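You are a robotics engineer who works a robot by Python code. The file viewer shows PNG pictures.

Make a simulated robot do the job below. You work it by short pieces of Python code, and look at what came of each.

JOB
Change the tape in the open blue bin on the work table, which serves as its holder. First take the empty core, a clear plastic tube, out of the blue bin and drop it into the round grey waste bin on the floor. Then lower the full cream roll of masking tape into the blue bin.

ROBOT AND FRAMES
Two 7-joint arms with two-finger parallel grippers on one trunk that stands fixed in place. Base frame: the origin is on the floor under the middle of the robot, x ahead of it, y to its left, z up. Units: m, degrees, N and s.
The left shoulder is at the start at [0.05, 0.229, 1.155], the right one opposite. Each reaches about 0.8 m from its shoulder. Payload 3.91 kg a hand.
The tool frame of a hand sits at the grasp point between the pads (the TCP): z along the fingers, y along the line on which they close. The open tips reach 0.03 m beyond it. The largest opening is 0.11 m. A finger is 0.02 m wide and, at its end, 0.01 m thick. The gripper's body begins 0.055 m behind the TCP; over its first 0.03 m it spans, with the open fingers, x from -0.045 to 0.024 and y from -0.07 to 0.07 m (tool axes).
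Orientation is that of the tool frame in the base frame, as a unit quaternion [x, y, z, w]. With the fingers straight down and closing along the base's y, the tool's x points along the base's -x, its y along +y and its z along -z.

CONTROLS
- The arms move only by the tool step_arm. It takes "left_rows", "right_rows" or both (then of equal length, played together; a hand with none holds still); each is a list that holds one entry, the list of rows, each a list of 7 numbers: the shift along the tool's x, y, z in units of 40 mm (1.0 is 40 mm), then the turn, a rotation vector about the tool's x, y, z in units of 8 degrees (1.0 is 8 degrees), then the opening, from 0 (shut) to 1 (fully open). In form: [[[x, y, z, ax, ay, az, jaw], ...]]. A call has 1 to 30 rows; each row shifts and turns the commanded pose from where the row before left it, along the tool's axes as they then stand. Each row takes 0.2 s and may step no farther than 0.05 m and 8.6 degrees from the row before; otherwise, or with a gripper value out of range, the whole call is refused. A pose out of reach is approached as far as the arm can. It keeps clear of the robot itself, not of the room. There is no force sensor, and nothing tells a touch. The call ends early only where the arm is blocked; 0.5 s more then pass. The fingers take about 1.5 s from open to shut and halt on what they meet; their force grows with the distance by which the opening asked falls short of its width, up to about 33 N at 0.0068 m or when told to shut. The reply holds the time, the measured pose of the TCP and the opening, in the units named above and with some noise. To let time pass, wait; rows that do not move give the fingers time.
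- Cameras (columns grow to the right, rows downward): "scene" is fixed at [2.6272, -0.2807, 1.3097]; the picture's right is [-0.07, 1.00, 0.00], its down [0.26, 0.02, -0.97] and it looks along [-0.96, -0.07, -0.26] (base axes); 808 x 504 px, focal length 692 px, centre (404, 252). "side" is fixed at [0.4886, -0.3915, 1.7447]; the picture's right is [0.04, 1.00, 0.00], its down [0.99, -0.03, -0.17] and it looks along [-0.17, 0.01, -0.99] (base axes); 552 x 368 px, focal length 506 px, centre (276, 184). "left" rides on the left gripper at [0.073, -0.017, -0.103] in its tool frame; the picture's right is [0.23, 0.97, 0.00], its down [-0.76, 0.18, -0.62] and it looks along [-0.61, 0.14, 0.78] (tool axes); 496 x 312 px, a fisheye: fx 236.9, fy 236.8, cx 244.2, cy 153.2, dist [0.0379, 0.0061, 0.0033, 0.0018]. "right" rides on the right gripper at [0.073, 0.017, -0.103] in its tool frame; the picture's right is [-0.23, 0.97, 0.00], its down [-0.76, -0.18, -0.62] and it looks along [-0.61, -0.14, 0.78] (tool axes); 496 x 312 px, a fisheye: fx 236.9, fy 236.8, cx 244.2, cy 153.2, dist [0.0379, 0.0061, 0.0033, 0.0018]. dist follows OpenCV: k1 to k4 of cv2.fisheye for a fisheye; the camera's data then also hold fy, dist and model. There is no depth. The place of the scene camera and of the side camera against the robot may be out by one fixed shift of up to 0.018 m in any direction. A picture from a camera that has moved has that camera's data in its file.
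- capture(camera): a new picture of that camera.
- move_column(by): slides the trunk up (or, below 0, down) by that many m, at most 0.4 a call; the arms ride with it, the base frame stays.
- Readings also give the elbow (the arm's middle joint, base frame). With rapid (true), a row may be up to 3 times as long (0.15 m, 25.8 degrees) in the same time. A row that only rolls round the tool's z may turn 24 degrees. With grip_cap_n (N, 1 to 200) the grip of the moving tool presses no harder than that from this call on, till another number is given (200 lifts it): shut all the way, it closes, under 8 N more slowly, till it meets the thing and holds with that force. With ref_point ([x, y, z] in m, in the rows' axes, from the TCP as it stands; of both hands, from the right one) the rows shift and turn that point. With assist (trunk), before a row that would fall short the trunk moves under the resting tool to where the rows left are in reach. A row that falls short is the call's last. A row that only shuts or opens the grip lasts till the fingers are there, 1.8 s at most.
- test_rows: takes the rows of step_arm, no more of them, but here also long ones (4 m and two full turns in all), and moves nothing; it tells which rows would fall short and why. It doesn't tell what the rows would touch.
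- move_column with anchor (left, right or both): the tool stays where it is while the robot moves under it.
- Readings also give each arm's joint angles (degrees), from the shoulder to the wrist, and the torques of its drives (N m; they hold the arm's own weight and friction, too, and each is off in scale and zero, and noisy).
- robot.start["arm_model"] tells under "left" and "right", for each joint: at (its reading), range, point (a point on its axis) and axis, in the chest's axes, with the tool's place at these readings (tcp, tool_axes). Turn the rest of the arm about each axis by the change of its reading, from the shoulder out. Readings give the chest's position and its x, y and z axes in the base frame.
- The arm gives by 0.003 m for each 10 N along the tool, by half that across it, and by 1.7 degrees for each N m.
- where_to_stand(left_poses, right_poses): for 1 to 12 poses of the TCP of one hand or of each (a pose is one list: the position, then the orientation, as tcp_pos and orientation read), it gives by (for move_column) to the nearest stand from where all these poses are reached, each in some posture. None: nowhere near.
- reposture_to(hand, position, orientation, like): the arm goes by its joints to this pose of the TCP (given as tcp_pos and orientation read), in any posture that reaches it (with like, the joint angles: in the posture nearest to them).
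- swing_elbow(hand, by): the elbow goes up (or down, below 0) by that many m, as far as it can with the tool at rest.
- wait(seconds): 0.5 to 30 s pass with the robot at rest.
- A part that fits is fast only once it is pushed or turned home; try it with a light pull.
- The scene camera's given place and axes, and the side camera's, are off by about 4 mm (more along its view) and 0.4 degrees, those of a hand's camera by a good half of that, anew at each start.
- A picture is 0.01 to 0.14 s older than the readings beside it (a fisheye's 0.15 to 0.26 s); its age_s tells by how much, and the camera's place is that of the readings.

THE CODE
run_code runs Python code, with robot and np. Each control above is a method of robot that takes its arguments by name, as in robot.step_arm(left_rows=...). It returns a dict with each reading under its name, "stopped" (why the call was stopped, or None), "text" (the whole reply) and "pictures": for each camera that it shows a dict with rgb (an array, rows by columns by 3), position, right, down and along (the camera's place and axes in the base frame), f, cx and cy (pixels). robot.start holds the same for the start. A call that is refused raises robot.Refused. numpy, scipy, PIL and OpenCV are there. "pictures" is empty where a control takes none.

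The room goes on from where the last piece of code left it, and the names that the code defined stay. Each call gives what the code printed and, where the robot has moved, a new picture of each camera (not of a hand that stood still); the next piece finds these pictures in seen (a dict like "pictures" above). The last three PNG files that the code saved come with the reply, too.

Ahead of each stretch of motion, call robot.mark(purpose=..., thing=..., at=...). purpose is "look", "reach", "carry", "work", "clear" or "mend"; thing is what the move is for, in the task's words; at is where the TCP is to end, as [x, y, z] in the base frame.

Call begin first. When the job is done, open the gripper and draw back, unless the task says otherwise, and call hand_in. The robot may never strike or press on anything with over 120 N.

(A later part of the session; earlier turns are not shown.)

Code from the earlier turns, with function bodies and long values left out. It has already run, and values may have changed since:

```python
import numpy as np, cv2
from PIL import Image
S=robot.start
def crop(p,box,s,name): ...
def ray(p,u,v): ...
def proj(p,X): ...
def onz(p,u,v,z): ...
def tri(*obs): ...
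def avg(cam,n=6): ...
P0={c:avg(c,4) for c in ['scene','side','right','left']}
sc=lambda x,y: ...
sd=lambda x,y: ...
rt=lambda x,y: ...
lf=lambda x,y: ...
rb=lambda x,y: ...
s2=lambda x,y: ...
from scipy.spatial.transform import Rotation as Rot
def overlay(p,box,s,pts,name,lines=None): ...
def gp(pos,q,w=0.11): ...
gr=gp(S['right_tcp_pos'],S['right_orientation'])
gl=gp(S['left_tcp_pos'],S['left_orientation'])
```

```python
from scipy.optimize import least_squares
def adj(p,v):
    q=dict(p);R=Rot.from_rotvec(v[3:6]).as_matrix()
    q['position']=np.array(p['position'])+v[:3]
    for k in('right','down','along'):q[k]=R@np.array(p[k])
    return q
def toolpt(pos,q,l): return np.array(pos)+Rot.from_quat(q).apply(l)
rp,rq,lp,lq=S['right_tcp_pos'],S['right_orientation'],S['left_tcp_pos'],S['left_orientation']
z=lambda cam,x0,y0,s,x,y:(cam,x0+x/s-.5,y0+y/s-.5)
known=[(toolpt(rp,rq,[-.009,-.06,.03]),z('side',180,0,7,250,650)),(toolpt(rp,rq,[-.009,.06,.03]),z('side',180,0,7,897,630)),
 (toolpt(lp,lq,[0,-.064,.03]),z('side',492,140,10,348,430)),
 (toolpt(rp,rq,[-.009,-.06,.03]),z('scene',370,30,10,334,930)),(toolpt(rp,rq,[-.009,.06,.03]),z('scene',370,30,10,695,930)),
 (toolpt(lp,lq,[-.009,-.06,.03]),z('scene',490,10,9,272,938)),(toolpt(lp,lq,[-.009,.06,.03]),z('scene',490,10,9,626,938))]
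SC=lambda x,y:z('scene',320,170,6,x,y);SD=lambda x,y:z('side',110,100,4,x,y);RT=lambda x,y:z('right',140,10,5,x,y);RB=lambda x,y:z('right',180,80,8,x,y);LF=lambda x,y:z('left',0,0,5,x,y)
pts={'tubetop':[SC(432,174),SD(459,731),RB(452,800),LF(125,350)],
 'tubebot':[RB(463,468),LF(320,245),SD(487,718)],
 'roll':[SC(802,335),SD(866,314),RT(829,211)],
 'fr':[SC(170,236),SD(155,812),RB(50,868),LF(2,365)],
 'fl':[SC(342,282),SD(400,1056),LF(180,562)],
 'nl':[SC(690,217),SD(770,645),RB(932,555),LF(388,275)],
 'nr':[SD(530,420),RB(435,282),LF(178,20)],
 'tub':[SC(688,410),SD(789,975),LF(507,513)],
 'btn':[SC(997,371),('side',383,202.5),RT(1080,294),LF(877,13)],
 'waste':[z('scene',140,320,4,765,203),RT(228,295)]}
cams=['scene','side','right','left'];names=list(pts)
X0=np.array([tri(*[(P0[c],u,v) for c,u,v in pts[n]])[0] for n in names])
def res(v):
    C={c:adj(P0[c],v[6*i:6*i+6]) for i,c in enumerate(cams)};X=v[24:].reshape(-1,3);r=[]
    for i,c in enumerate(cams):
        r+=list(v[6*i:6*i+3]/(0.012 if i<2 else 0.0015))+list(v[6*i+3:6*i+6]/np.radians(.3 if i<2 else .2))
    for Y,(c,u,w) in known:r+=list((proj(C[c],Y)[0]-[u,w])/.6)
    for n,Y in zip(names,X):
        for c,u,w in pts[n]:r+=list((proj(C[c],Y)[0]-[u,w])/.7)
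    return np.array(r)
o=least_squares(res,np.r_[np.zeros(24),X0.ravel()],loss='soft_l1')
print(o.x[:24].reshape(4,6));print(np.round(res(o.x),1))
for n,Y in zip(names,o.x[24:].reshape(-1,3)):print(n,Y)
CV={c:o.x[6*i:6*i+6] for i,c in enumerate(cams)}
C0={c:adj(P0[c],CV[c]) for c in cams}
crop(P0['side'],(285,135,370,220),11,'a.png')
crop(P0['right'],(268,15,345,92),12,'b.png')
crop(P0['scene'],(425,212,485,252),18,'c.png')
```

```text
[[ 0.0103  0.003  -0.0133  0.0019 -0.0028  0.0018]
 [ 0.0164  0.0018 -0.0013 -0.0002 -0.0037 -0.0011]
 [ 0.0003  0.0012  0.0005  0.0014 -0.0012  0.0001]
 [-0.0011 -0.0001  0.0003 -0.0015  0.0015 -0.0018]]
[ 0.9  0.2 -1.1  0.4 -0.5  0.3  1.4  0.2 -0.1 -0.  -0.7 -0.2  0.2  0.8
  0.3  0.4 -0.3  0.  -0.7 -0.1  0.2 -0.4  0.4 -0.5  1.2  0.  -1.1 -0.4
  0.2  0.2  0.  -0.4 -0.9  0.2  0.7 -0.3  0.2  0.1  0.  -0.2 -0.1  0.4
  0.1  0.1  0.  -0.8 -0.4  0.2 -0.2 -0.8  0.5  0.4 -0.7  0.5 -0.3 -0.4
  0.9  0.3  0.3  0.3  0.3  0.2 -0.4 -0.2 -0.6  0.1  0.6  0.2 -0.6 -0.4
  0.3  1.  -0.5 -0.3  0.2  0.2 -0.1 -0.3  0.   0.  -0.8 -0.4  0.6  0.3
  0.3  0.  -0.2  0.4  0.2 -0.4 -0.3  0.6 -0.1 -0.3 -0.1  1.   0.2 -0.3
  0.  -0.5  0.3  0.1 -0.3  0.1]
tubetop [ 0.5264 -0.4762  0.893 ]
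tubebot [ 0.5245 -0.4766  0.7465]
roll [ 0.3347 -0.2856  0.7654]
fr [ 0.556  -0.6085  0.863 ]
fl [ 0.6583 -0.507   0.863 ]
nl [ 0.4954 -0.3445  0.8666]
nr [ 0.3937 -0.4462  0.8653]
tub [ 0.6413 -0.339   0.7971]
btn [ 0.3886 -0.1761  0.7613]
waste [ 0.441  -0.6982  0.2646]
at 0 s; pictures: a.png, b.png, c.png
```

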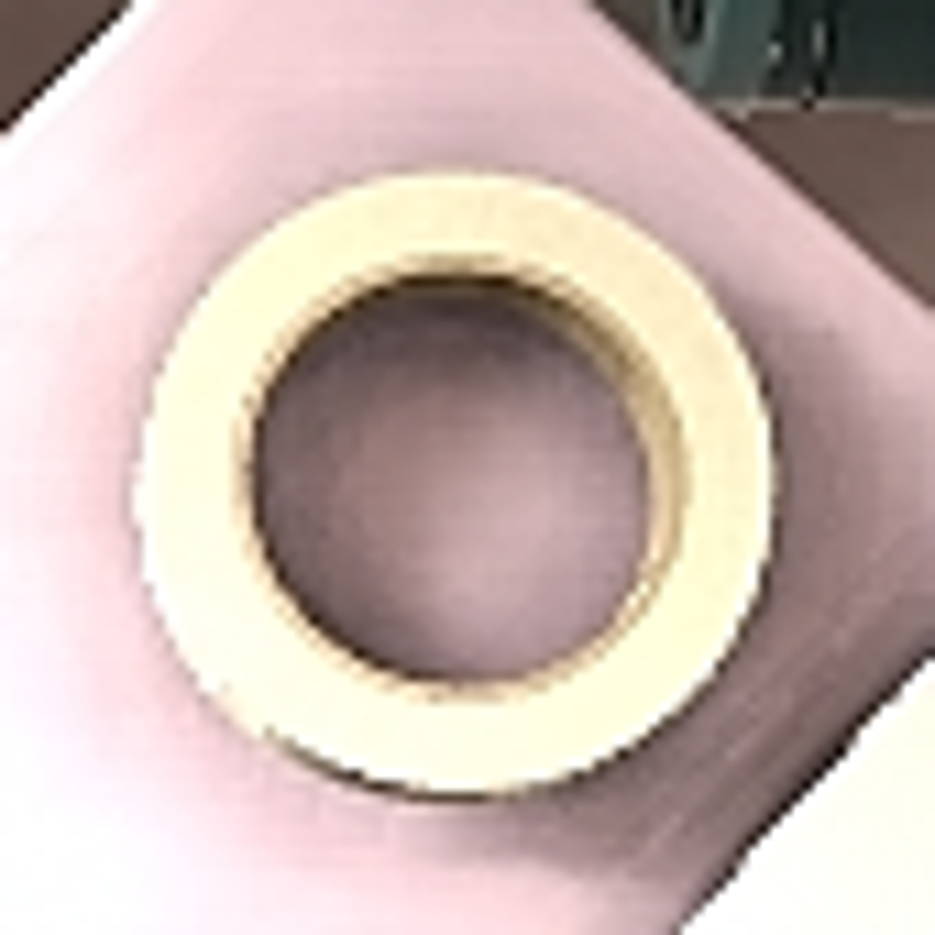

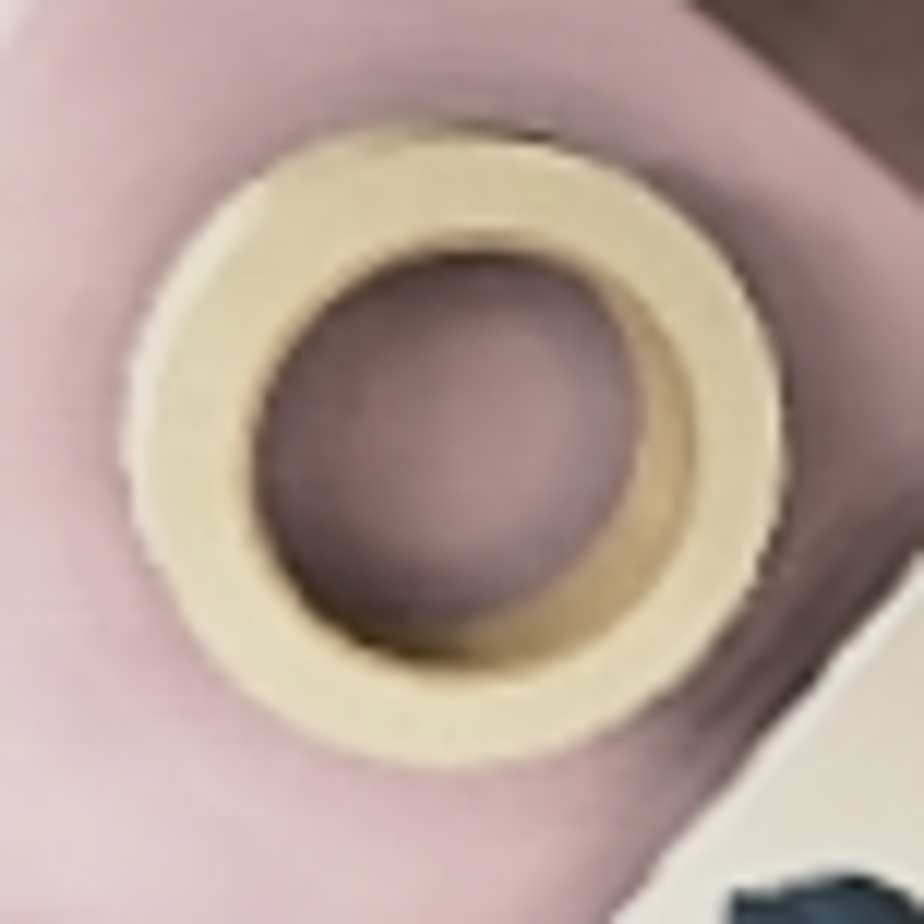

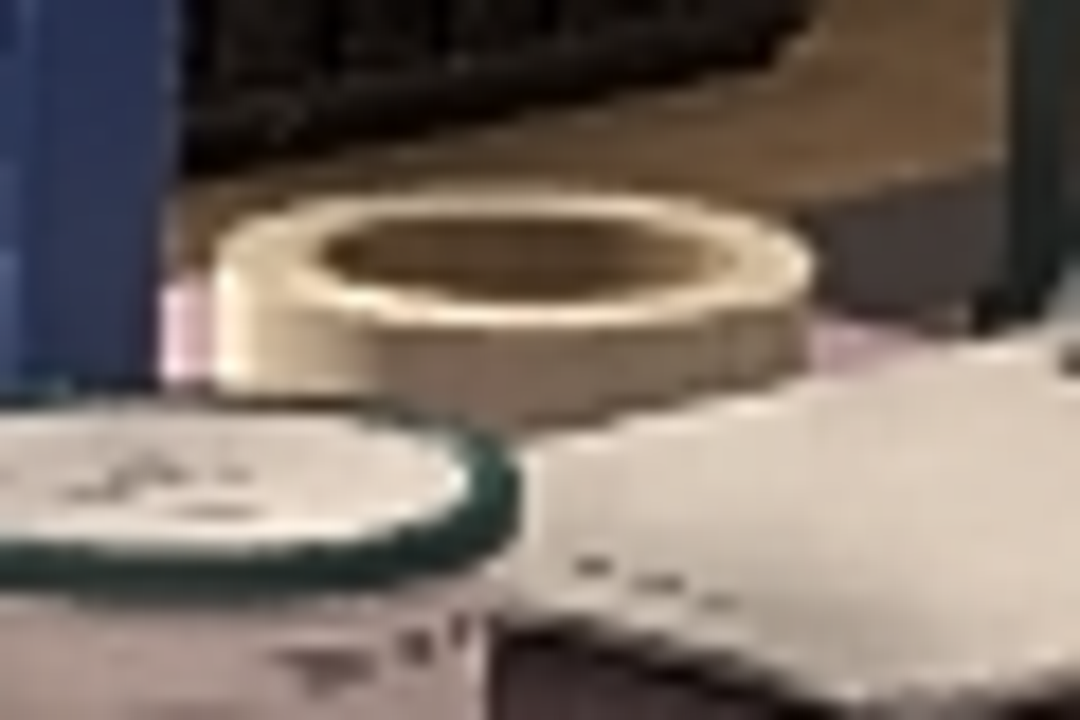

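```python
ZT=0.741
def cz(o,zz):c,u,v=o;return onz(C0[c],u,v,zz)
E=[cz(SD(*q),ZT) for q in [(825,63),(660,228),(380,524),(165,750),(0,920),(1080,285)]]
n=np.array([-1,-1,0])/2**.5
for e in E:print(e,e@n)
W=np.array([cz(RT(*q),.265) for q in [(95,290),(362,300),(225,166),(230,425),(135,200),(325,200),(130,385),(325,385)]]+[cz(SD(*q),.265) for q in [(70,605),(235,440),(120,490),(115,715),(340,480)]])
f=least_squares(lambda v:np.hypot(W[:,0]-v[0],W[:,1]-v[1])-v[2],[.44,-.7,.12]);print('waste',f.x,f.fun,f.x[:2]@n[:2])
def ori(yaw,tilt=0):
    # fingers down, tool -x at azimuth yaw; tilt swings the fingers towards that azimuth
    return Rot.from_euler('z',yaw,degrees=True)*Rot.from_euler('y',-tilt,degrees=True)*Rot.from_quat([0,1,0,0])
print(ori(-45,40).as_matrix())
from scipy.interpolate import PchipInterpolator
from scipy.spatial.transform import Slerp
def path(p0,R0,j0,wps,vmax=0.04,wmax=7.0,blend=0.04,nmin=2):
    # wps: list of (pos,Rot,jaw); corners rounded, eased at both ends
    Ps=[np.array(p0,float)]+[np.array(w[0],float) for w in wps];Rs=Rot.concatenate([R0]+[w[1] for w in wps]);J=[j0]+[w[2] for w in wps]
    L=[0]
    for i in range(len(Ps)-1):
        L.append(L[-1]+max(np.linalg.norm(Ps[i+1]-Ps[i])/vmax,np.degrees((Rs[i].inv()*Rs[i+1]).magnitude())/wmax,1e-3))
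    L=np.array(L);T=L[-1];Ps=np.array(Ps);sl=Slerp(L,Rs)
    N=max(nmin,int(np.ceil(T+1.5)))
    v=np.minimum(1,np.minimum(np.arange(N)+.7,N-1-np.arange(N)+.7)/2.2);s=np.cumsum(v)/v.sum()*T
    out=[];b=blend/vmax
    for t in s:
        t=min(t,T);h=min(b,t,T-t);tt=np.clip(t+np.linspace(-h,h,9),0,T)
        out.append((np.array([np.interp(tt,L,Ps[:,k]).mean() for k in range(3)]),sl(tt).mean(),float(np.interp(t,L,J))))
    return out
def torows(p0,R0,poses):
    rows=[];p=np.array(p0,float);R=R0
    for q,Q,j in poses:
        rows.append([float(x) for x in np.r_[R.inv().apply(q-p)/.04,np.degrees((R.inv()*Q).as_rotvec())/8,j]]);p,R=q,Q
    return rows
cur=dict(p=np.array(rp),R=Rot.from_quat(rq),j=1.0)
def plan(wps,**k):
    ps=path(cur['p'],cur['R'],cur['j'],wps,**k);return torows(cur['p'],cur['R'],ps),ps
def show(r):
    print(r['stopped'],r['t'],r['right_tcp_pos'],r['right_orientation'],r['right_gripper_width'],r['right_joint angles'],r['right_elbow'],r['chest position'],r['right_joint torques'])
def go(wps,extra=None,**k):
    global last
    rows,ps=plan(wps,**k)
    if extra:rows+=extra
    last=robot.step_arm(right_rows=[rows]);show(last)
    cur.update(p=ps[-1][0],R=ps[-1][1],j=rows[-1][6])
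    print('err',np.array(last['right_tcp_pos'])-cur['p'],np.degrees((cur['R'].inv()*Rot.from_quat(last['right_orientation'])).as_rotvec()))
    return last
rows,ps=plan([([.526,-.476,.97],ori(-45),.7),([.526,-.476,.885],ori(-45),.7),([.526,-.476,1.04],ori(-45),.7)])
print(len(rows),robot.test_rows(right_rows=[rows])['text'])
for tl in(30,40,50):
  for zz in (.45,.55,.65):
    d=ori(-50,tl).apply([0,0,1]);c=np.array([.425,-.715,zz])-0.067*np.array([d[0],d[1],0])
    print(tl,zz,c,robot.where_to_stand(right_poses=[list(c)+list(ori(-50,tl).as_quat())])['text'])
```

```text
[ 0.1994 -0.2968  0.741 ] 0.06890736954983259
[ 0.283  -0.3847  0.741 ] 0.07194524641455814
[ 0.4276 -0.5286  0.741 ] 0.07139229271284138
[ 0.5335 -0.6345  0.741 ] 0.07142057298672483
[ 0.6107 -0.7133  0.741 ] 0.07259166339669205
[ 0.3201 -0.174   0.741 ] -0.10334332967987879
waste [ 0.4444 -0.7006  0.1189] [-0.0012 -0.0003 -0.0008  0.001  -0.0024  0.0063  0.0052 -0.003   0.0006
  0.0001  0.0007 -0.0034 -0.0028] 0.18118366754371307
[[-0.5417  0.7071  0.4545]
 [ 0.5417  0.7071 -0.4545]
 [-0.6428  0.     -0.766 ]]
16 every row is in reach
30 0.45 [ 0.4035 -0.6893  0.45  ] by: -0.3
30 0.55 [ 0.4035 -0.6893  0.55  ] by: -0.3
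30 0.65 [ 0.4035 -0.6893  0.65  ] by: -0.3
40 0.45 [ 0.3973 -0.682   0.45  ] by: -0.3
40 0.55 [ 0.3973 -0.682   0.55  ] by: -0.3
40 0.65 [ 0.3973 -0.682   0.65  ] by: -0.2
50 0.45 [ 0.392  -0.6757  0.45  ] by: -0.3
50 0.55 [ 0.392  -0.6757  0.55  ] by: -0.3
50 0.65 [ 0.392  -0.6757  0.65  ] by: -0.2
at 0 s; pictures: scene, side
```

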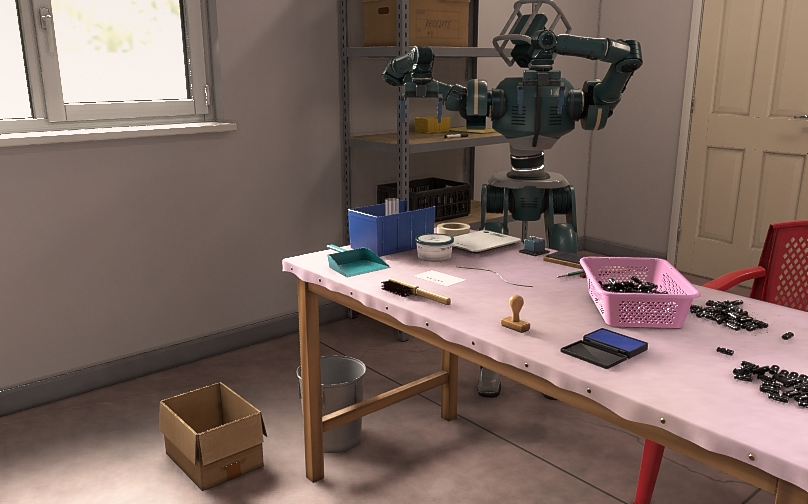

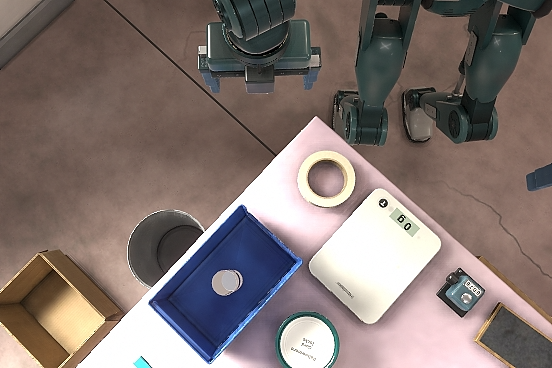

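```python
robot.mark(purpose="reach",thing="empty core (clear plastic tube)",at=[.526,-.477,.885])
go([([.50,-.469,1.0],ori(-42),.75),([.526,-.477,.955],ori(-45),.72)])
```

```text
None 2.5 [0.5268, -0.4757, 0.9553] [0.381, 0.924, -0.001, -0.001] 0.0789 [-58.6, 133.8, 25.4, 64.5, -50.3, 66.8, -137.7] [0.2499, -0.4464, 1.2556] [0.0001, 0.0003, 1.1531] [9.38, 3.3, 2.53, -3.37, -0.07, -0.04, -0.06]
err [0.0008 0.0013 0.0003] [ 0.1498  0.062  -0.1836]
at 2 s; pictures: scene, right, side
```

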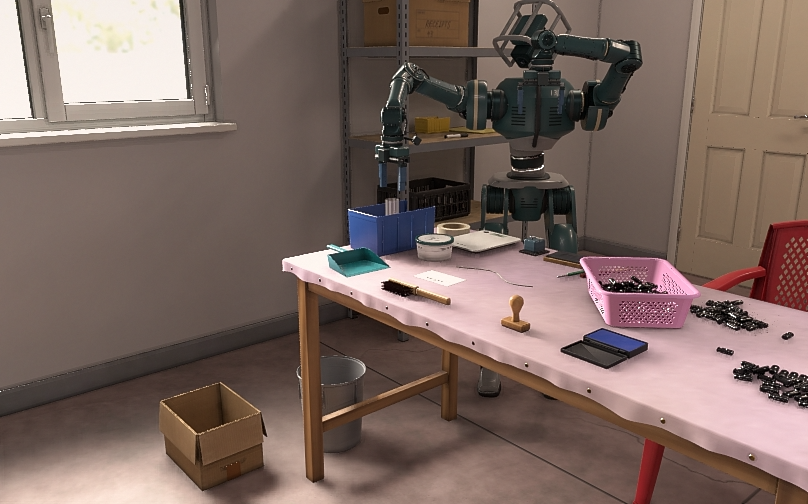

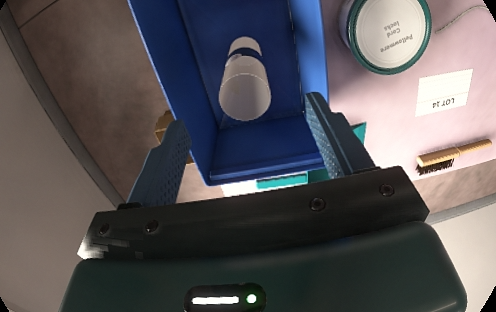

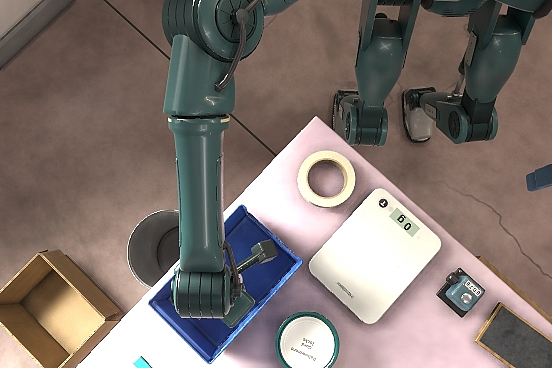

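```python
P1={c:avg(c,3) for c in ['scene','side','right','left']}
C1={c:adj(P1[c],CV[c]) for c in ['scene','side','left']};C1['right']=P1['right']
def circ(c,r,n=24):a=np.linspace(0,2*np.pi,n,endpoint=False);return np.array(c)+np.c_[r*np.cos(a),r*np.sin(a),0*a]
B={n_:Y for n_,Y in zip(names,o.x[24:].reshape(-1,3))}
overlay(C1['right'],(170,10,340,200),5,np.r_[circ(B['tubetop'],.022),circ(B['tubebot'],.022),[B['fr'],B['fl']]],'a.png')
g=gp(last['right_tcp_pos'],last['right_orientation'],.079)
overlay(C1['side'],(190,215,310,335),8,g,'b.png')
overlay(C1['scene'],(360,105,450,215),9,g,'c.png')
```

```text
at 2 s; pictures: a.png, b.png, c.png
```

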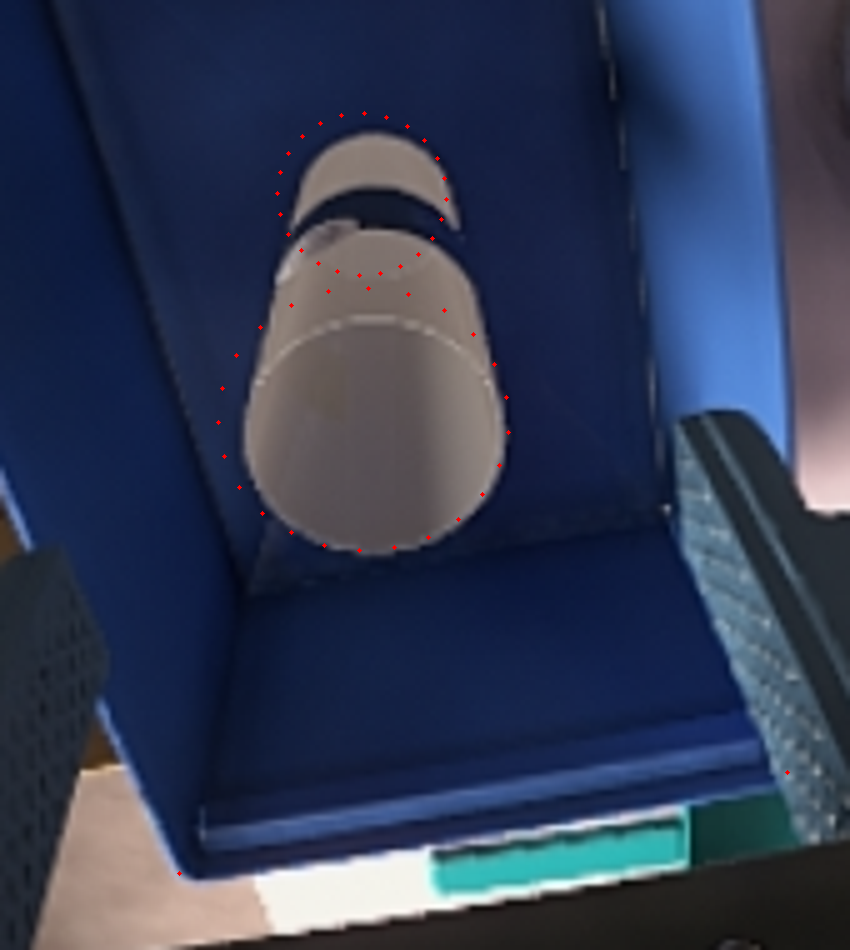

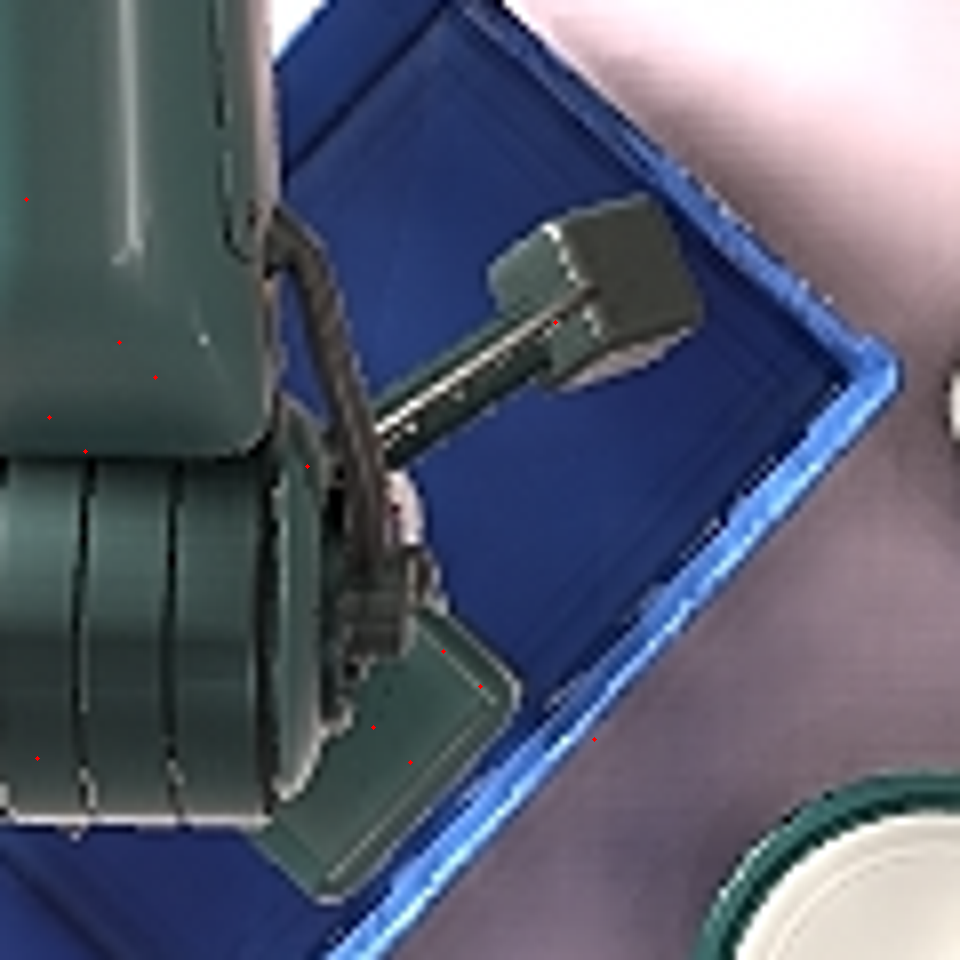

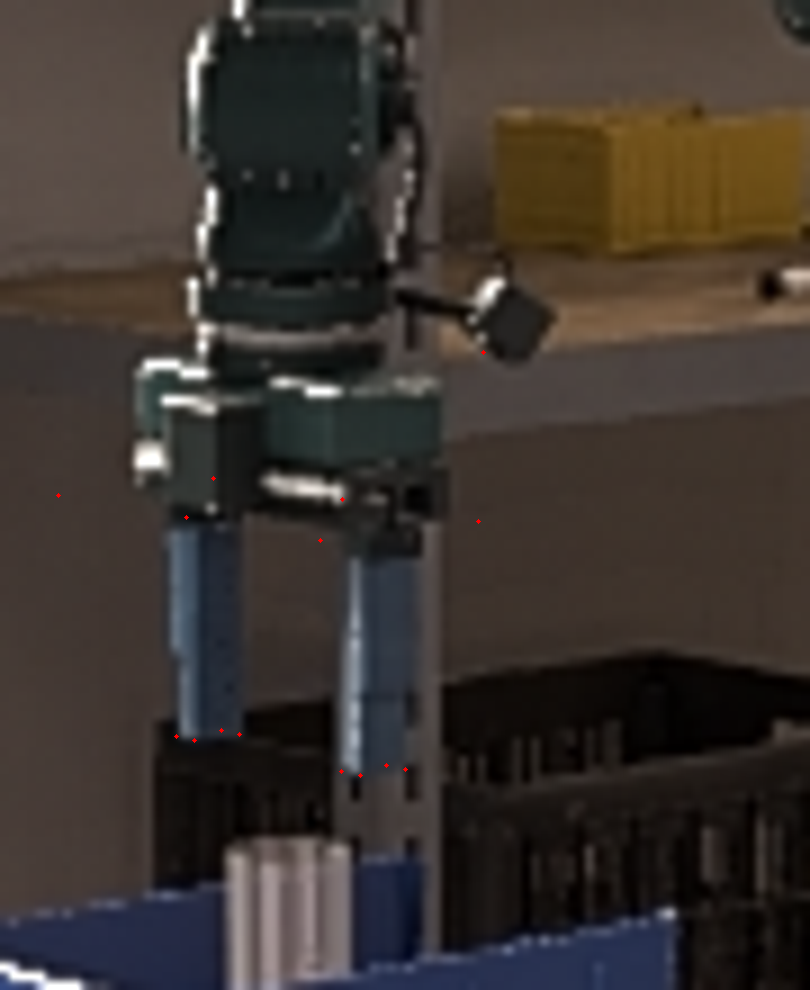

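```python
r1=lambda x,y:(C1['right'],170+x/5-.5,10+y/5-.5)
T=np.array([onz(*r1(*q),.893) for q in [(245,430),(506,425),(375,317),(378,554),(290,345),(470,350),(280,520),(475,515)]])
f=least_squares(lambda v:np.hypot(T[:,0]-v[0],T[:,1]-v[1])-v[2],[.52,-.47,.02]);print(f.x,f.fun)
tc=f.x[:2]+(cur['p'][:2]-np.array(last['right_tcp_pos'][:2]))*0.5
print(tc)
go([([tc[0],tc[1],.878],ori(-45),.72)],vmax=.025)
```

```text
[ 0.5294 -0.4774  0.0202] [-0.0002 -0.0002 -0.0001 -0.0001  0.      0.0003  0.0003  0.0001]
[ 0.529 -0.478]
None 3.9 [0.5282, -0.4761, 0.8767] [0.381, 0.924, 0.0, 0.0] 0.0789 [-66.5, 144.5, 7.0, 61.0, -25.7, 52.0, -149.4] [0.2892, -0.4077, 1.2341] [-0.0009, 0.0001, 1.1546] [9.98, 2.2, 1.35, -4.81, -0.07, 0.2, -0.05]
err [-0.0008  0.0019 -0.0013] [ 0.      0.     -0.1836]
at 4 s; pictures: scene, right, side
```

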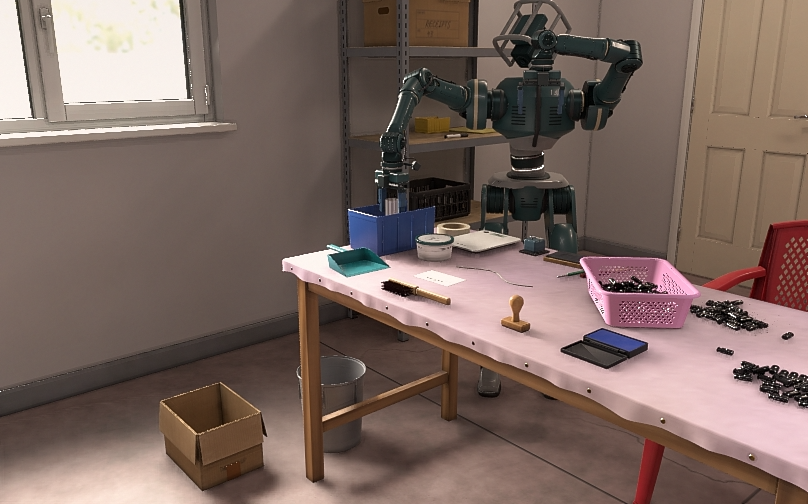

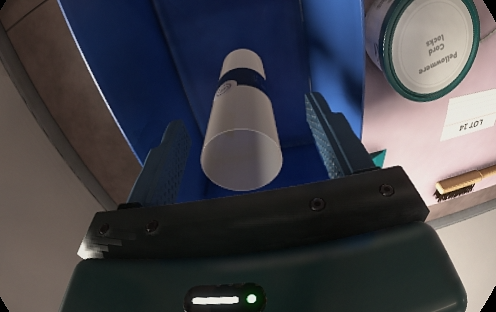

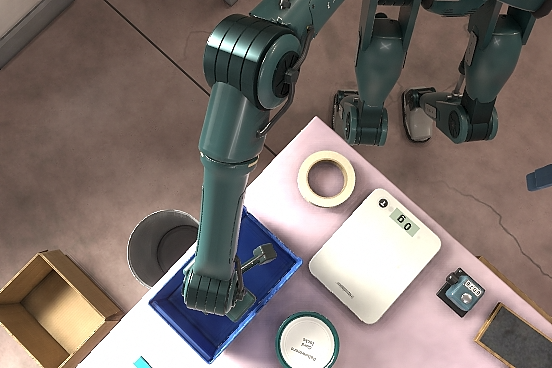

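```python
last=robot.step_arm(right_rows=[[[0,0,0,0,0,0,0.0]]],grip_cap_n=12);show(last);cur['j']=0.0
AM=S['arm_model']['right']
def fk(q,chest=(0,0,1.155)):
    R=np.eye(3);t=np.zeros(3);pts=[]
    for i in range(7):
        a=np.array(AM['axis'][i]);a=a/np.linalg.norm(a);p=np.array(AM['point'][i])
        pts.append(R@p+t)
        Ri=Rot.from_rotvec(a*np.radians(q[i]-AM['at'][i])).as_matrix()
        t=R@(p-Ri@p)+t;R=R@Ri
    return R@np.array(AM['tcp'])+t+chest,R@np.array(AM['tool_axes']).T,np.array(pts)+chest
print(fk(last['right_joint angles']))
```

```text
None 6.9 [0.5283, -0.476, 0.8766] [0.381, 0.924, 0.0, 0.0] 0.0409 [-66.6, 144.4, 7.1, 60.9, -25.8, 52.1, -149.3] [0.2892, -0.4077, 1.2341] [-0.0007, 0.0001, 1.1546] [10.18, 2.51, 1.19, -4.69, 0.01, 0.04, -0.02]
(array([ 0.5287, -0.4774,  0.8775]), array([[-0.7074,  0.7069,  0.0005],
       [ 0.7069,  0.7074, -0.001 ],
       [-0.001 , -0.0004, -1.    ]]), array([[ 0.05  , -0.1646,  1.155 ],
       [ 0.05  , -0.229 ,  1.155 ],
       [ 0.1194, -0.2831,  1.185 ],
       [ 0.2905, -0.4075,  1.2374],
       [ 0.3726, -0.4374,  1.1928],
       [ 0.5286, -0.4772,  1.0675],
       [ 0.5286, -0.4773,  1.0125]]))
at 7 s; pictures: scene, right, side
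```

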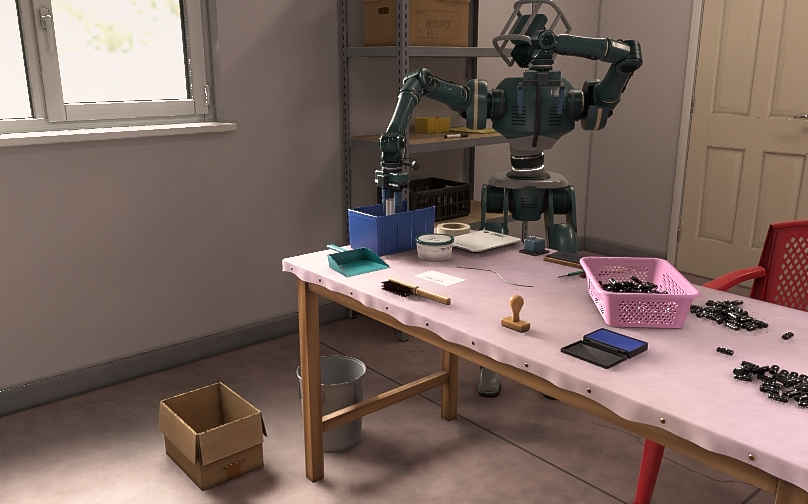

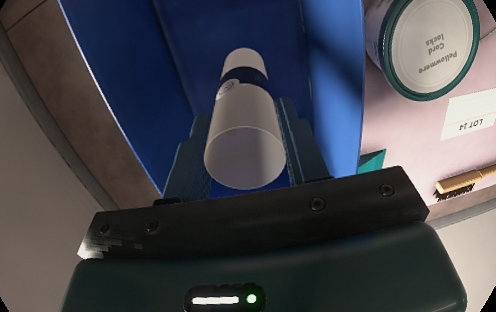

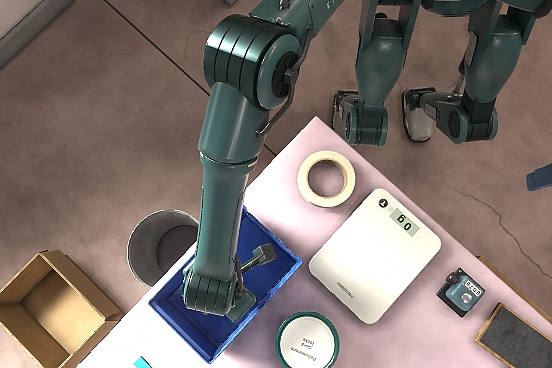

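```python
lo=np.array(AM['range'])[:,0];hi=np.array(AM['range'])[:,1]
def ik(p,R,q0,cz_=1.155,m=3):
    def r(q):
        x,M,_=fk(q,(0,0,cz_));return np.r_[(x-p)*1000,np.degrees(Rot.from_matrix(M.T@R.as_matrix()).as_rotvec())*3,(q-q0)*.003]
    s=least_squares(r,np.clip(q0,lo+m+.01,hi-m-.01),bounds=(lo+m,hi-m));return s.x,np.linalg.norm(s.fun[:6])
q0=np.array(last['right_joint angles'])
for tl in(20,30,40):
    R=ori(-50,tl);d=R.apply([0,0,1])
    for zz in(.95,.9,.87,.84,.81):
        p=np.array([.438,-.706,zz])-0.058*np.array([d[0],d[1],0]);q,e=ik(p,R,q0)
        print(tl,zz,p,q.round(),round(e,1),fk(q)[2][3].round(3))
for tl,zz in[(30,.88),(30,.85),(35,.84),(40,.82)]:
    R=ori(-50,tl);d=R.apply([0,0,1]);p=np.array([.438,-.706,zz])-0.058*np.array([d[0],d[1],0])
    rows,ps=plan([([.529,-.478,1.045],ori(-45),0),([.445,-.63,1.045],ori(-48,12),0),(p,R,0)])
    print(tl,zz,len(rows),robot.test_rows(right_rows=[rows])['text'])
```

```text
20 0.95 [ 0.4252 -0.6908  0.95  ] [ -40.  127.  -19.   67.  -35.   37. -161.] 0.0 [ 0.181 -0.481  1.282]
20 0.9 [ 0.4252 -0.6908  0.9   ] [ -49.  124.  -13.   65.  -35.   32. -160.] 0.0 [ 0.192 -0.488  1.252]
20 0.87 [ 0.4252 -0.6908  0.87  ] [ -56.  123.   -9.   63.  -35.   30. -160.] 0.0 [ 0.199 -0.491  1.232]
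20 0.84 [ 0.4252 -0.6908  0.84  ] [ -63.  120.    0.   61.  -43.   29. -156.] 0.9 [ 0.196 -0.498  1.207]
20 0.81 [ 0.4252 -0.6908  0.81  ] [ -63.  118.    0.   65.  -50.   23. -150.] 18.3 [ 0.187 -0.504  1.202]
30 0.95 [ 0.4194 -0.6838  0.95  ] [ -37.  134.  -30.   80.  -34.   17. -155.] 0.0 [ 0.188 -0.46   1.311]
30 0.9 [ 0.4194 -0.6838  0.9   ] [ -46.  132.  -26.   78.  -34.   11. -154.] 0.0 [ 0.206 -0.467  1.28 ]
30 0.87 [ 0.4194 -0.6838  0.87  ] [ -53.  130.  -22.   76.  -33.    9. -153.] 0.0 [ 0.216 -0.47   1.259]
30 0.84 [ 0.4194 -0.6838  0.84  ] [ -60.  129.  -18.   73.  -33.    7. -153.] 0.0 [ 0.225 -0.473  1.236]
30 0.81 [ 0.4194 -0.6838  0.81  ] [ -63.  117.    0.   71.  -86.   15. -115.] 3.6 [ 0.183 -0.506  1.2  ]
40 0.95 [ 0.414  -0.6774  0.95  ] [ -20.  120.  -26.   90. -110.   25.  -97.] 0.0 [ 0.117 -0.503  1.286]
40 0.9 [ 0.414  -0.6774  0.9   ] [ -50.  140.  -33.   87.  -24.   -9. -153.] 0.0 [ 0.238 -0.437  1.289]
40 0.87 [ 0.414  -0.6774  0.87  ] [ -56.  139.  -30.   85.  -22.  -11. -154.] 0.0 [ 0.248 -0.441  1.265]
40 0.84 [ 0.414  -0.6774  0.84  ] [ -63.  137.  -27.   82.  -20.  -13. -155.] 0.0 [ 0.256 -0.446  1.24 ]
40 0.81 [ 0.414  -0.6774  0.81  ] [ -63.  129.  -19.   80.  -15.  -13. -169.] 12.5 [ 0.228 -0.474  1.225]
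30 0.88 15 every row is in reach
30 0.85 16 every row is in reach
35 0.84 16 every row is in reach
40 0.82 16 every row is in reach
at 7 s; pictures: scene, side
```

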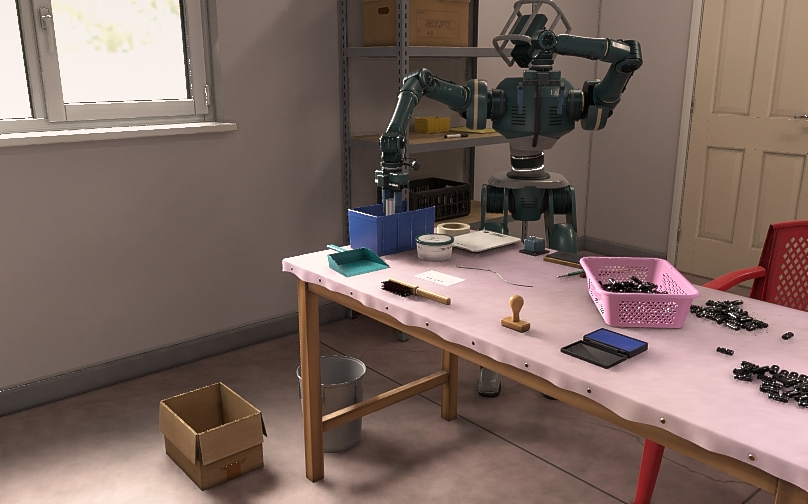

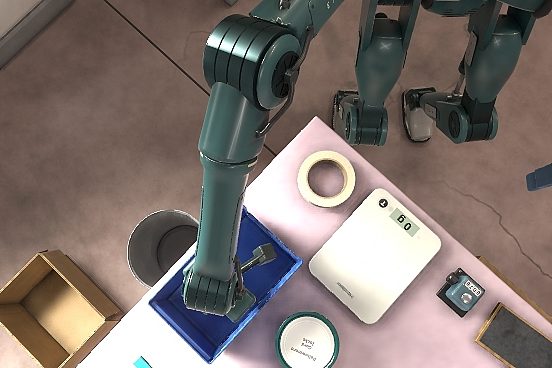

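```python
Rd=ori(-50,20);pd_=np.array([.426,-.690,.85])
wps=[([.529,-.478,1.05],ori(-45),0),([.44,-.645,1.04],ori(-48,10),0),(pd_,Rd,0)]
rows,ps=plan(wps,vmax=.035);t=robot.test_rows(right_rows=[rows])['text'];print(len(rows),t)
print(np.array([p[0] for p in ps]))
if 'every row' in t:
    robot.mark(purpose="carry",thing="empty core to the round grey waste bin",at=[.426,-.690,.56])
    go(wps,vmax=.035)
```

```text
18 every row is in reach
[[ 0.529  -0.478   0.889 ]
 [ 0.529  -0.478   0.9156]
 [ 0.529  -0.478   0.95  ]
 [ 0.529  -0.478   0.9844]
 [ 0.5285 -0.4789  1.0178]
 [ 0.5229 -0.4894  1.0397]
 [ 0.5112 -0.5115  1.0477]
 [ 0.4951 -0.5416  1.0462]
 [ 0.4789 -0.572   1.0444]
 [ 0.4627 -0.6023  1.0426]
 [ 0.4487 -0.6292  1.0358]
 [ 0.4398 -0.6476  1.0172]
 [ 0.4361 -0.6576  0.9867]
 [ 0.4336 -0.6655  0.9533]
 [ 0.4311 -0.6734  0.9199]
 [ 0.4287 -0.6814  0.8865]
 [ 0.4268 -0.6875  0.8606]
 [ 0.426  -0.69    0.85  ]]
None 11.1 [0.4261, -0.6891, 0.8507] [0.418, 0.892, -0.072, 0.156] 0.0409 [-62.9, 113.1, 12.5, 60.9, -61.0, 36.0, -148.3] [0.1726, -0.511, 1.1953] [0.0013, 0.0, 1.1567] [6.13, 4.88, 2.46, -4.14, -0.03, -0.21, -0.07]
err [0.0001 0.0009 0.0007] [-0.0391  0.2126  0.2235]
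at 11 s; pictures: scene, right, side
```

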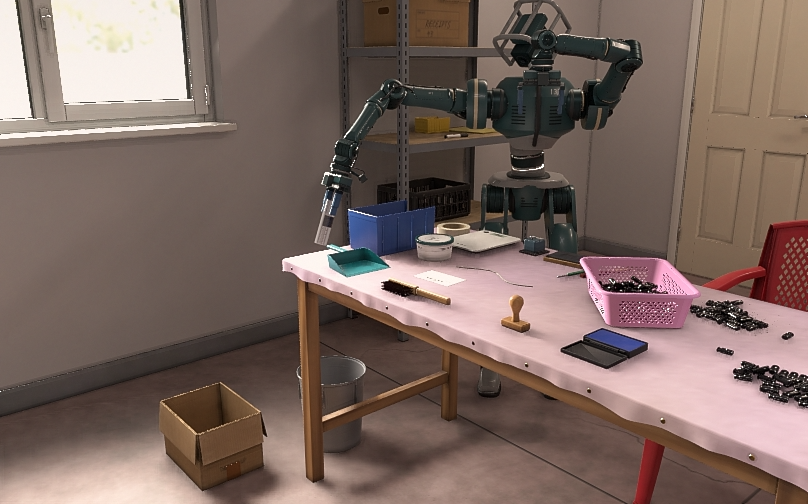

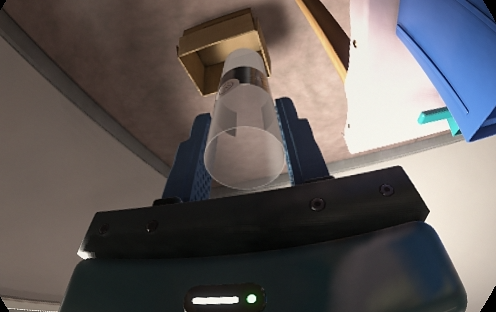

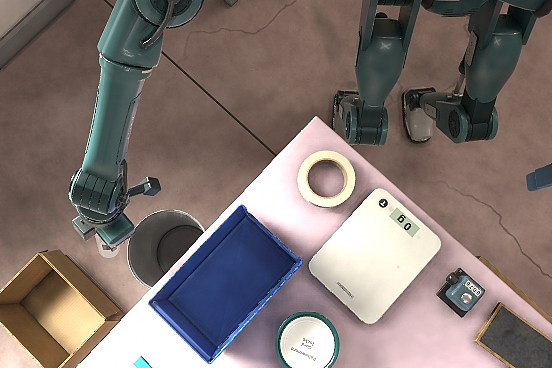

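```python
bc=np.mean([B[k] for k in('fr','fl','nl','nr')],0);ax=(B['fr']+B['fl']-B['nl']-B['nr'])/2;print(bc,ax,np.linalg.norm(ax),np.degrees(np.arctan2(ax[1],ax[0])))
rc=B['roll'].copy()
for dz in(-.22,-.3):
  for yw in(-90,-135):
    q=np.array(last['right_joint angles']);print(dz,yw)
    yv=ori(yw).apply([0,1,0]);pk=rc-.047*yv;yb=ori(-135).apply([0,1,0]);pl=bc-.04*yb
    for p,R in[([.36,-.6,.8],ori(-60,10)),([.33,-.45,.9],ori((yw-60)/2)),([pk[0],pk[1],.86],ori(yw)),([pk[0],pk[1],.777],ori(yw)),([pk[0],pk[1],.93],ori(yw)),([pl[0],pl[1],.93],ori(-135)),([pl[0],pl[1],.85],ori(-135)),([pl[0],pl[1],.78],ori(-135))]:
        q,e=ik(np.array(p),R,q,1.155+dz);print('  ',np.array(p).round(3),q.round(),round(e,1),fk(q,(0,0,1.155+dz))[2][3].round(2))
crop(seen['scene'],(440,150,620,410),4,'a.png')
print(tri((C0['side'],472,122),(C0['scene'],563,240)))
```

```text
[ 0.5259 -0.4766  0.8644] [ 0.1626 -0.1624 -0.003 ] 0.2298130723011323 -44.9604713305252
-0.22 -90
   [ 0.36 -0.6   0.8 ] [ -10.  133.  -29.   92.  -47.   50. -137.] 0.0 [ 0.1  -0.46  1.13]
   [ 0.33 -0.45  0.9 ] [   5.  144.  -19.  109.  -39.   69. -109.] 0.0 [ 0.05 -0.42  1.18]
   [ 0.288 -0.286  0.86 ] [  4. 144.   3. 135. -42.  60. -59.] 0.0 [ 0.05 -0.41  1.19]
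   [ 0.288 -0.286  0.777] [-10. 144.  -1. 140. -57.  43. -50.] 0.0 [ 0.11 -0.41  1.18]
   [ 0.288 -0.286  0.93 ] [ 11. 142.   9. 127. -36.  75. -61.] 0.0 [ 0.02 -0.42  1.18]
   [ 0.498 -0.448  0.93 ] [-32. 144.  11.  67. -36.  83. -50.] 0.0 [ 0.2  -0.41  1.14]
   [ 0.498 -0.448  0.85 ] [-36. 141.   9.  75. -39.  72. -48.] 0.0 [ 0.21 -0.42  1.12]
   [ 0.498 -0.448  0.78 ] [-43. 139.   9.  78. -41.  62. -46.] 0.0 [ 0.23 -0.43  1.1 ]
-0.22 -135
   [ 0.36 -0.6   0.8 ] [ -10.  133.  -29.   92.  -47.   50. -137.] 0.0 [ 0.1  -0.46  1.13]
   [ 0.33 -0.45  0.9 ] [  5. 144. -19. 109. -39.  69. -87.] 0.0 [ 0.05 -0.42  1.18]
   [ 0.301 -0.252  0.86 ] [ -3. 144.  13. 134. -42.  60.  -7.] 0.0 [ 0.08 -0.41  1.19]
   [ 0.301 -0.252  0.777] [-17. 144.  11. 138. -59.  45.   4.] 0.0 [ 0.14 -0.41  1.17]
   [ 0.301 -0.252  0.93 ] [  2. 140.  21. 126. -38.  76.  -7.] 0.0 [ 0.06 -0.42  1.18]
   [ 0.498 -0.448  0.93 ] [-33. 139.  19.  67. -44.  86. -47.] 0.0 [ 0.2  -0.43  1.12]
   [ 0.498 -0.448  0.85 ] [-38. 136.  17.  75. -47.  75. -44.] 0.0 [ 0.2  -0.44  1.1 ]
   [ 0.498 -0.448  0.78 ] [-44. 134.  17.  78. -49.  66. -42.] 0.0 [ 0.22 -0.45  1.08]
-0.3 -90
   [ 0.36 -0.6   0.8 ] [  -3.  135.  -26.   87.  -47.   64. -139.] 0.0 [ 0.08 -0.45  1.07]
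   [ 0.33 -0.45  0.9 ] [   9.  144.  -12.   99.  -37.   84. -109.] 0.0 [ 0.03 -0.41  1.1 ]
   [ 0.288 -0.286  0.86 ] [ 11. 144.   8. 126. -34.  76. -63.] 0.0 [ 0.02 -0.41  1.11]
   [ 0.288 -0.286  0.777] [  4. 143.   3. 135. -44.  60. -58.] 0.0 [ 0.05 -0.42  1.1 ]
   [ 0.288 -0.286  0.93 ] [ 13. 144.  15. 115. -30.  89. -64.] 0.0 [ 0.01 -0.41  1.11]
   [ 0.498 -0.448  0.93 ] [-34. 144.  23.  53. -43.  99. -51.] 0.0 [ 0.21 -0.4   1.06]
   [ 0.498 -0.448  0.85 ] [-34. 138.  21.  67. -46.  87. -46.] 0.0 [ 0.2  -0.43  1.04]
   [ 0.498 -0.448  0.78 ] [-37. 135.  19.  74. -48.  77. -43.] 0.0 [ 0.2  -0.44  1.02]
-0.3 -135
   [ 0.36 -0.6   0.8 ] [  -3.  135.  -26.   87.  -47.   64. -139.] 0.0 [ 0.08 -0.45  1.07]
   [ 0.33 -0.45  0.9 ] [  9. 144. -12.  99. -37.  84. -87.] 0.0 [ 0.03 -0.41  1.1 ]
   [ 0.301 -0.252  0.86 ] [  4. 144.  18. 125. -34.  75. -11.] 0.0 [ 0.05 -0.41  1.11]
   [ 0.301 -0.252  0.777] [ -4. 144.  13. 134. -43.  59.  -6.] 0.0 [ 0.09 -0.41  1.11]
   [ 0.301 -0.252  0.93 ] [  6. 144.  24. 114. -30.  88. -13.] 0.0 [ 0.04 -0.4   1.11]
   [ 0.498 -0.448  0.93 ] [-34. 144.  23.  53. -43.  99. -51.] 0.0 [ 0.21 -0.4   1.06]
   [ 0.498 -0.448  0.85 ] [-34. 138.  21.  67. -46.  87. -46.] 0.0 [ 0.2  -0.43  1.04]
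   [ 0.498 -0.448  0.78 ] [-37. 135.  19.  74. -48.  77. -43.] 0.0 [ 0.2  -0.44  1.02]
(array([0.2072, 0.0796, 0.6807]), [0.0297, 0.0297])
at 11 s; pictures: a.png
```

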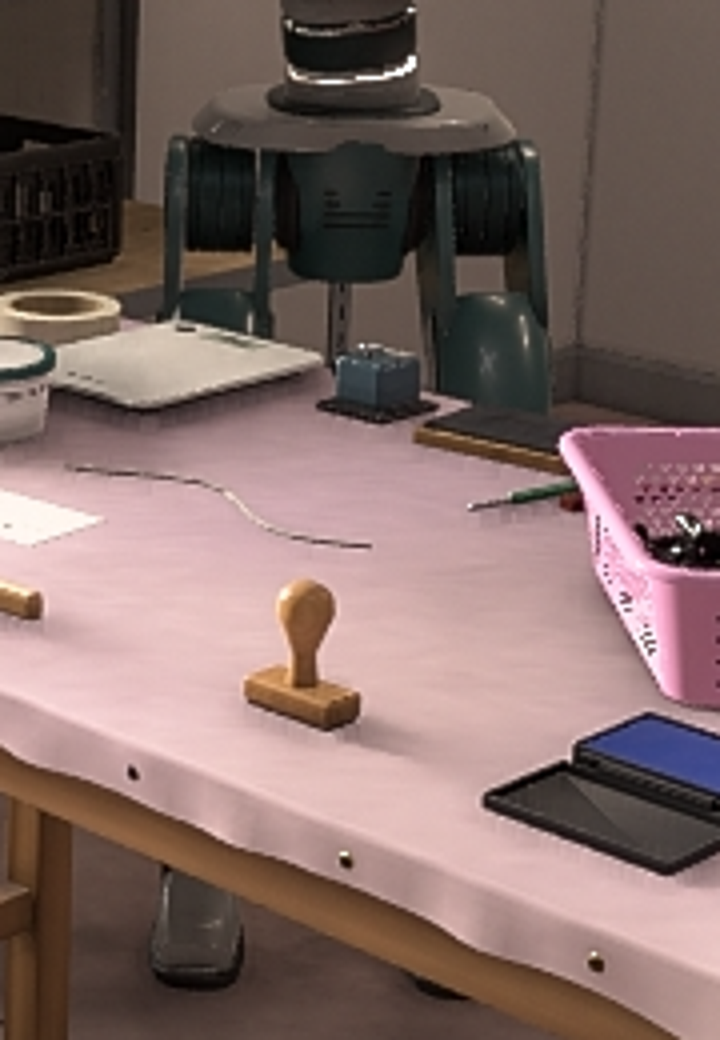

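```python
last=robot.move_column(by=-0.28);show(last);print(last['left_tcp_pos'])
```

```text
None 15.2 [0.4277, -0.6906, 0.5719] [0.418, 0.892, -0.072, 0.156] 0.0409 [-62.6, 113.9, 11.0, 60.7, -59.1, 35.5, -149.1] [0.174, -0.5098, 0.917] [-0.0003, -0.001, 0.8773] [6.31, 4.94, 2.32, -4.22, -0.04, -0.48, -0.04]
[0.416, -0.0223, 0.8993]
at 15 s; pictures: scene, right, left, side
```

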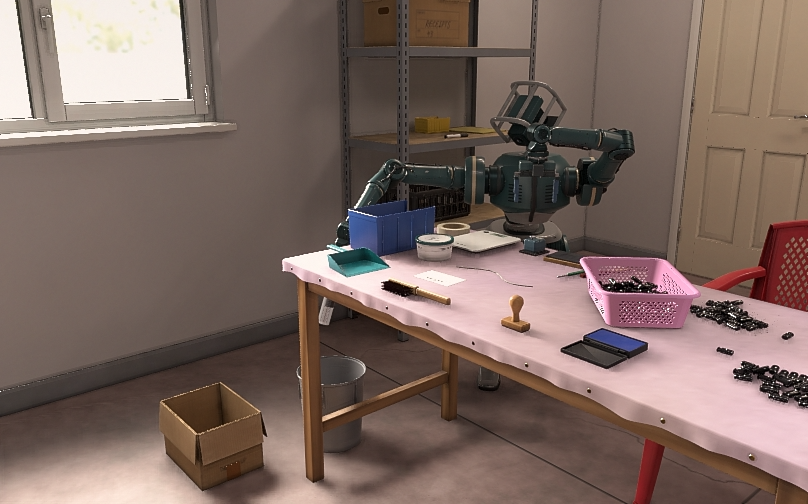

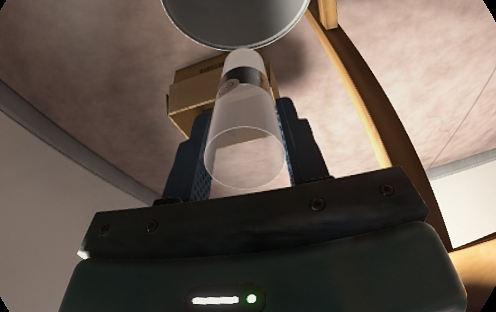

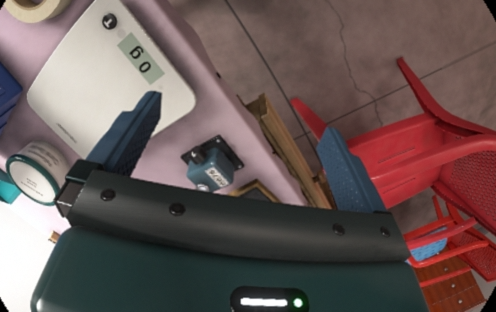

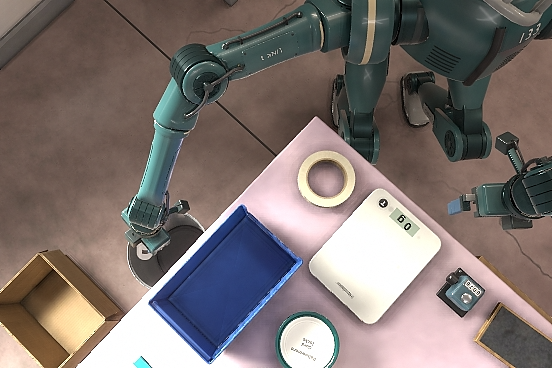

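```python
cur['p']=cur['p']+[0,0,-.28]
p=seen['right'];tcn=toolpt(last['right_tcp_pos'],last['right_orientation'],[0,0,.058]);print(tcn)
overlay(p,(140,0,340,100),6,np.r_[circ([.4444,-.7006,.265],.119,60),circ([tcn[0],tcn[1],.265],.05)],'a.png')
overlay(adj(seen['scene'],CV['scene']),(270,280,400,460),5,np.r_[circ([.4444,-.7006,.265],.119,30),circ([tcn[0],tcn[1],.265],.05)],'b.png')
```

```text
[ 0.4404 -0.7056  0.5173]
at 15 s; pictures: a.png, b.png
```

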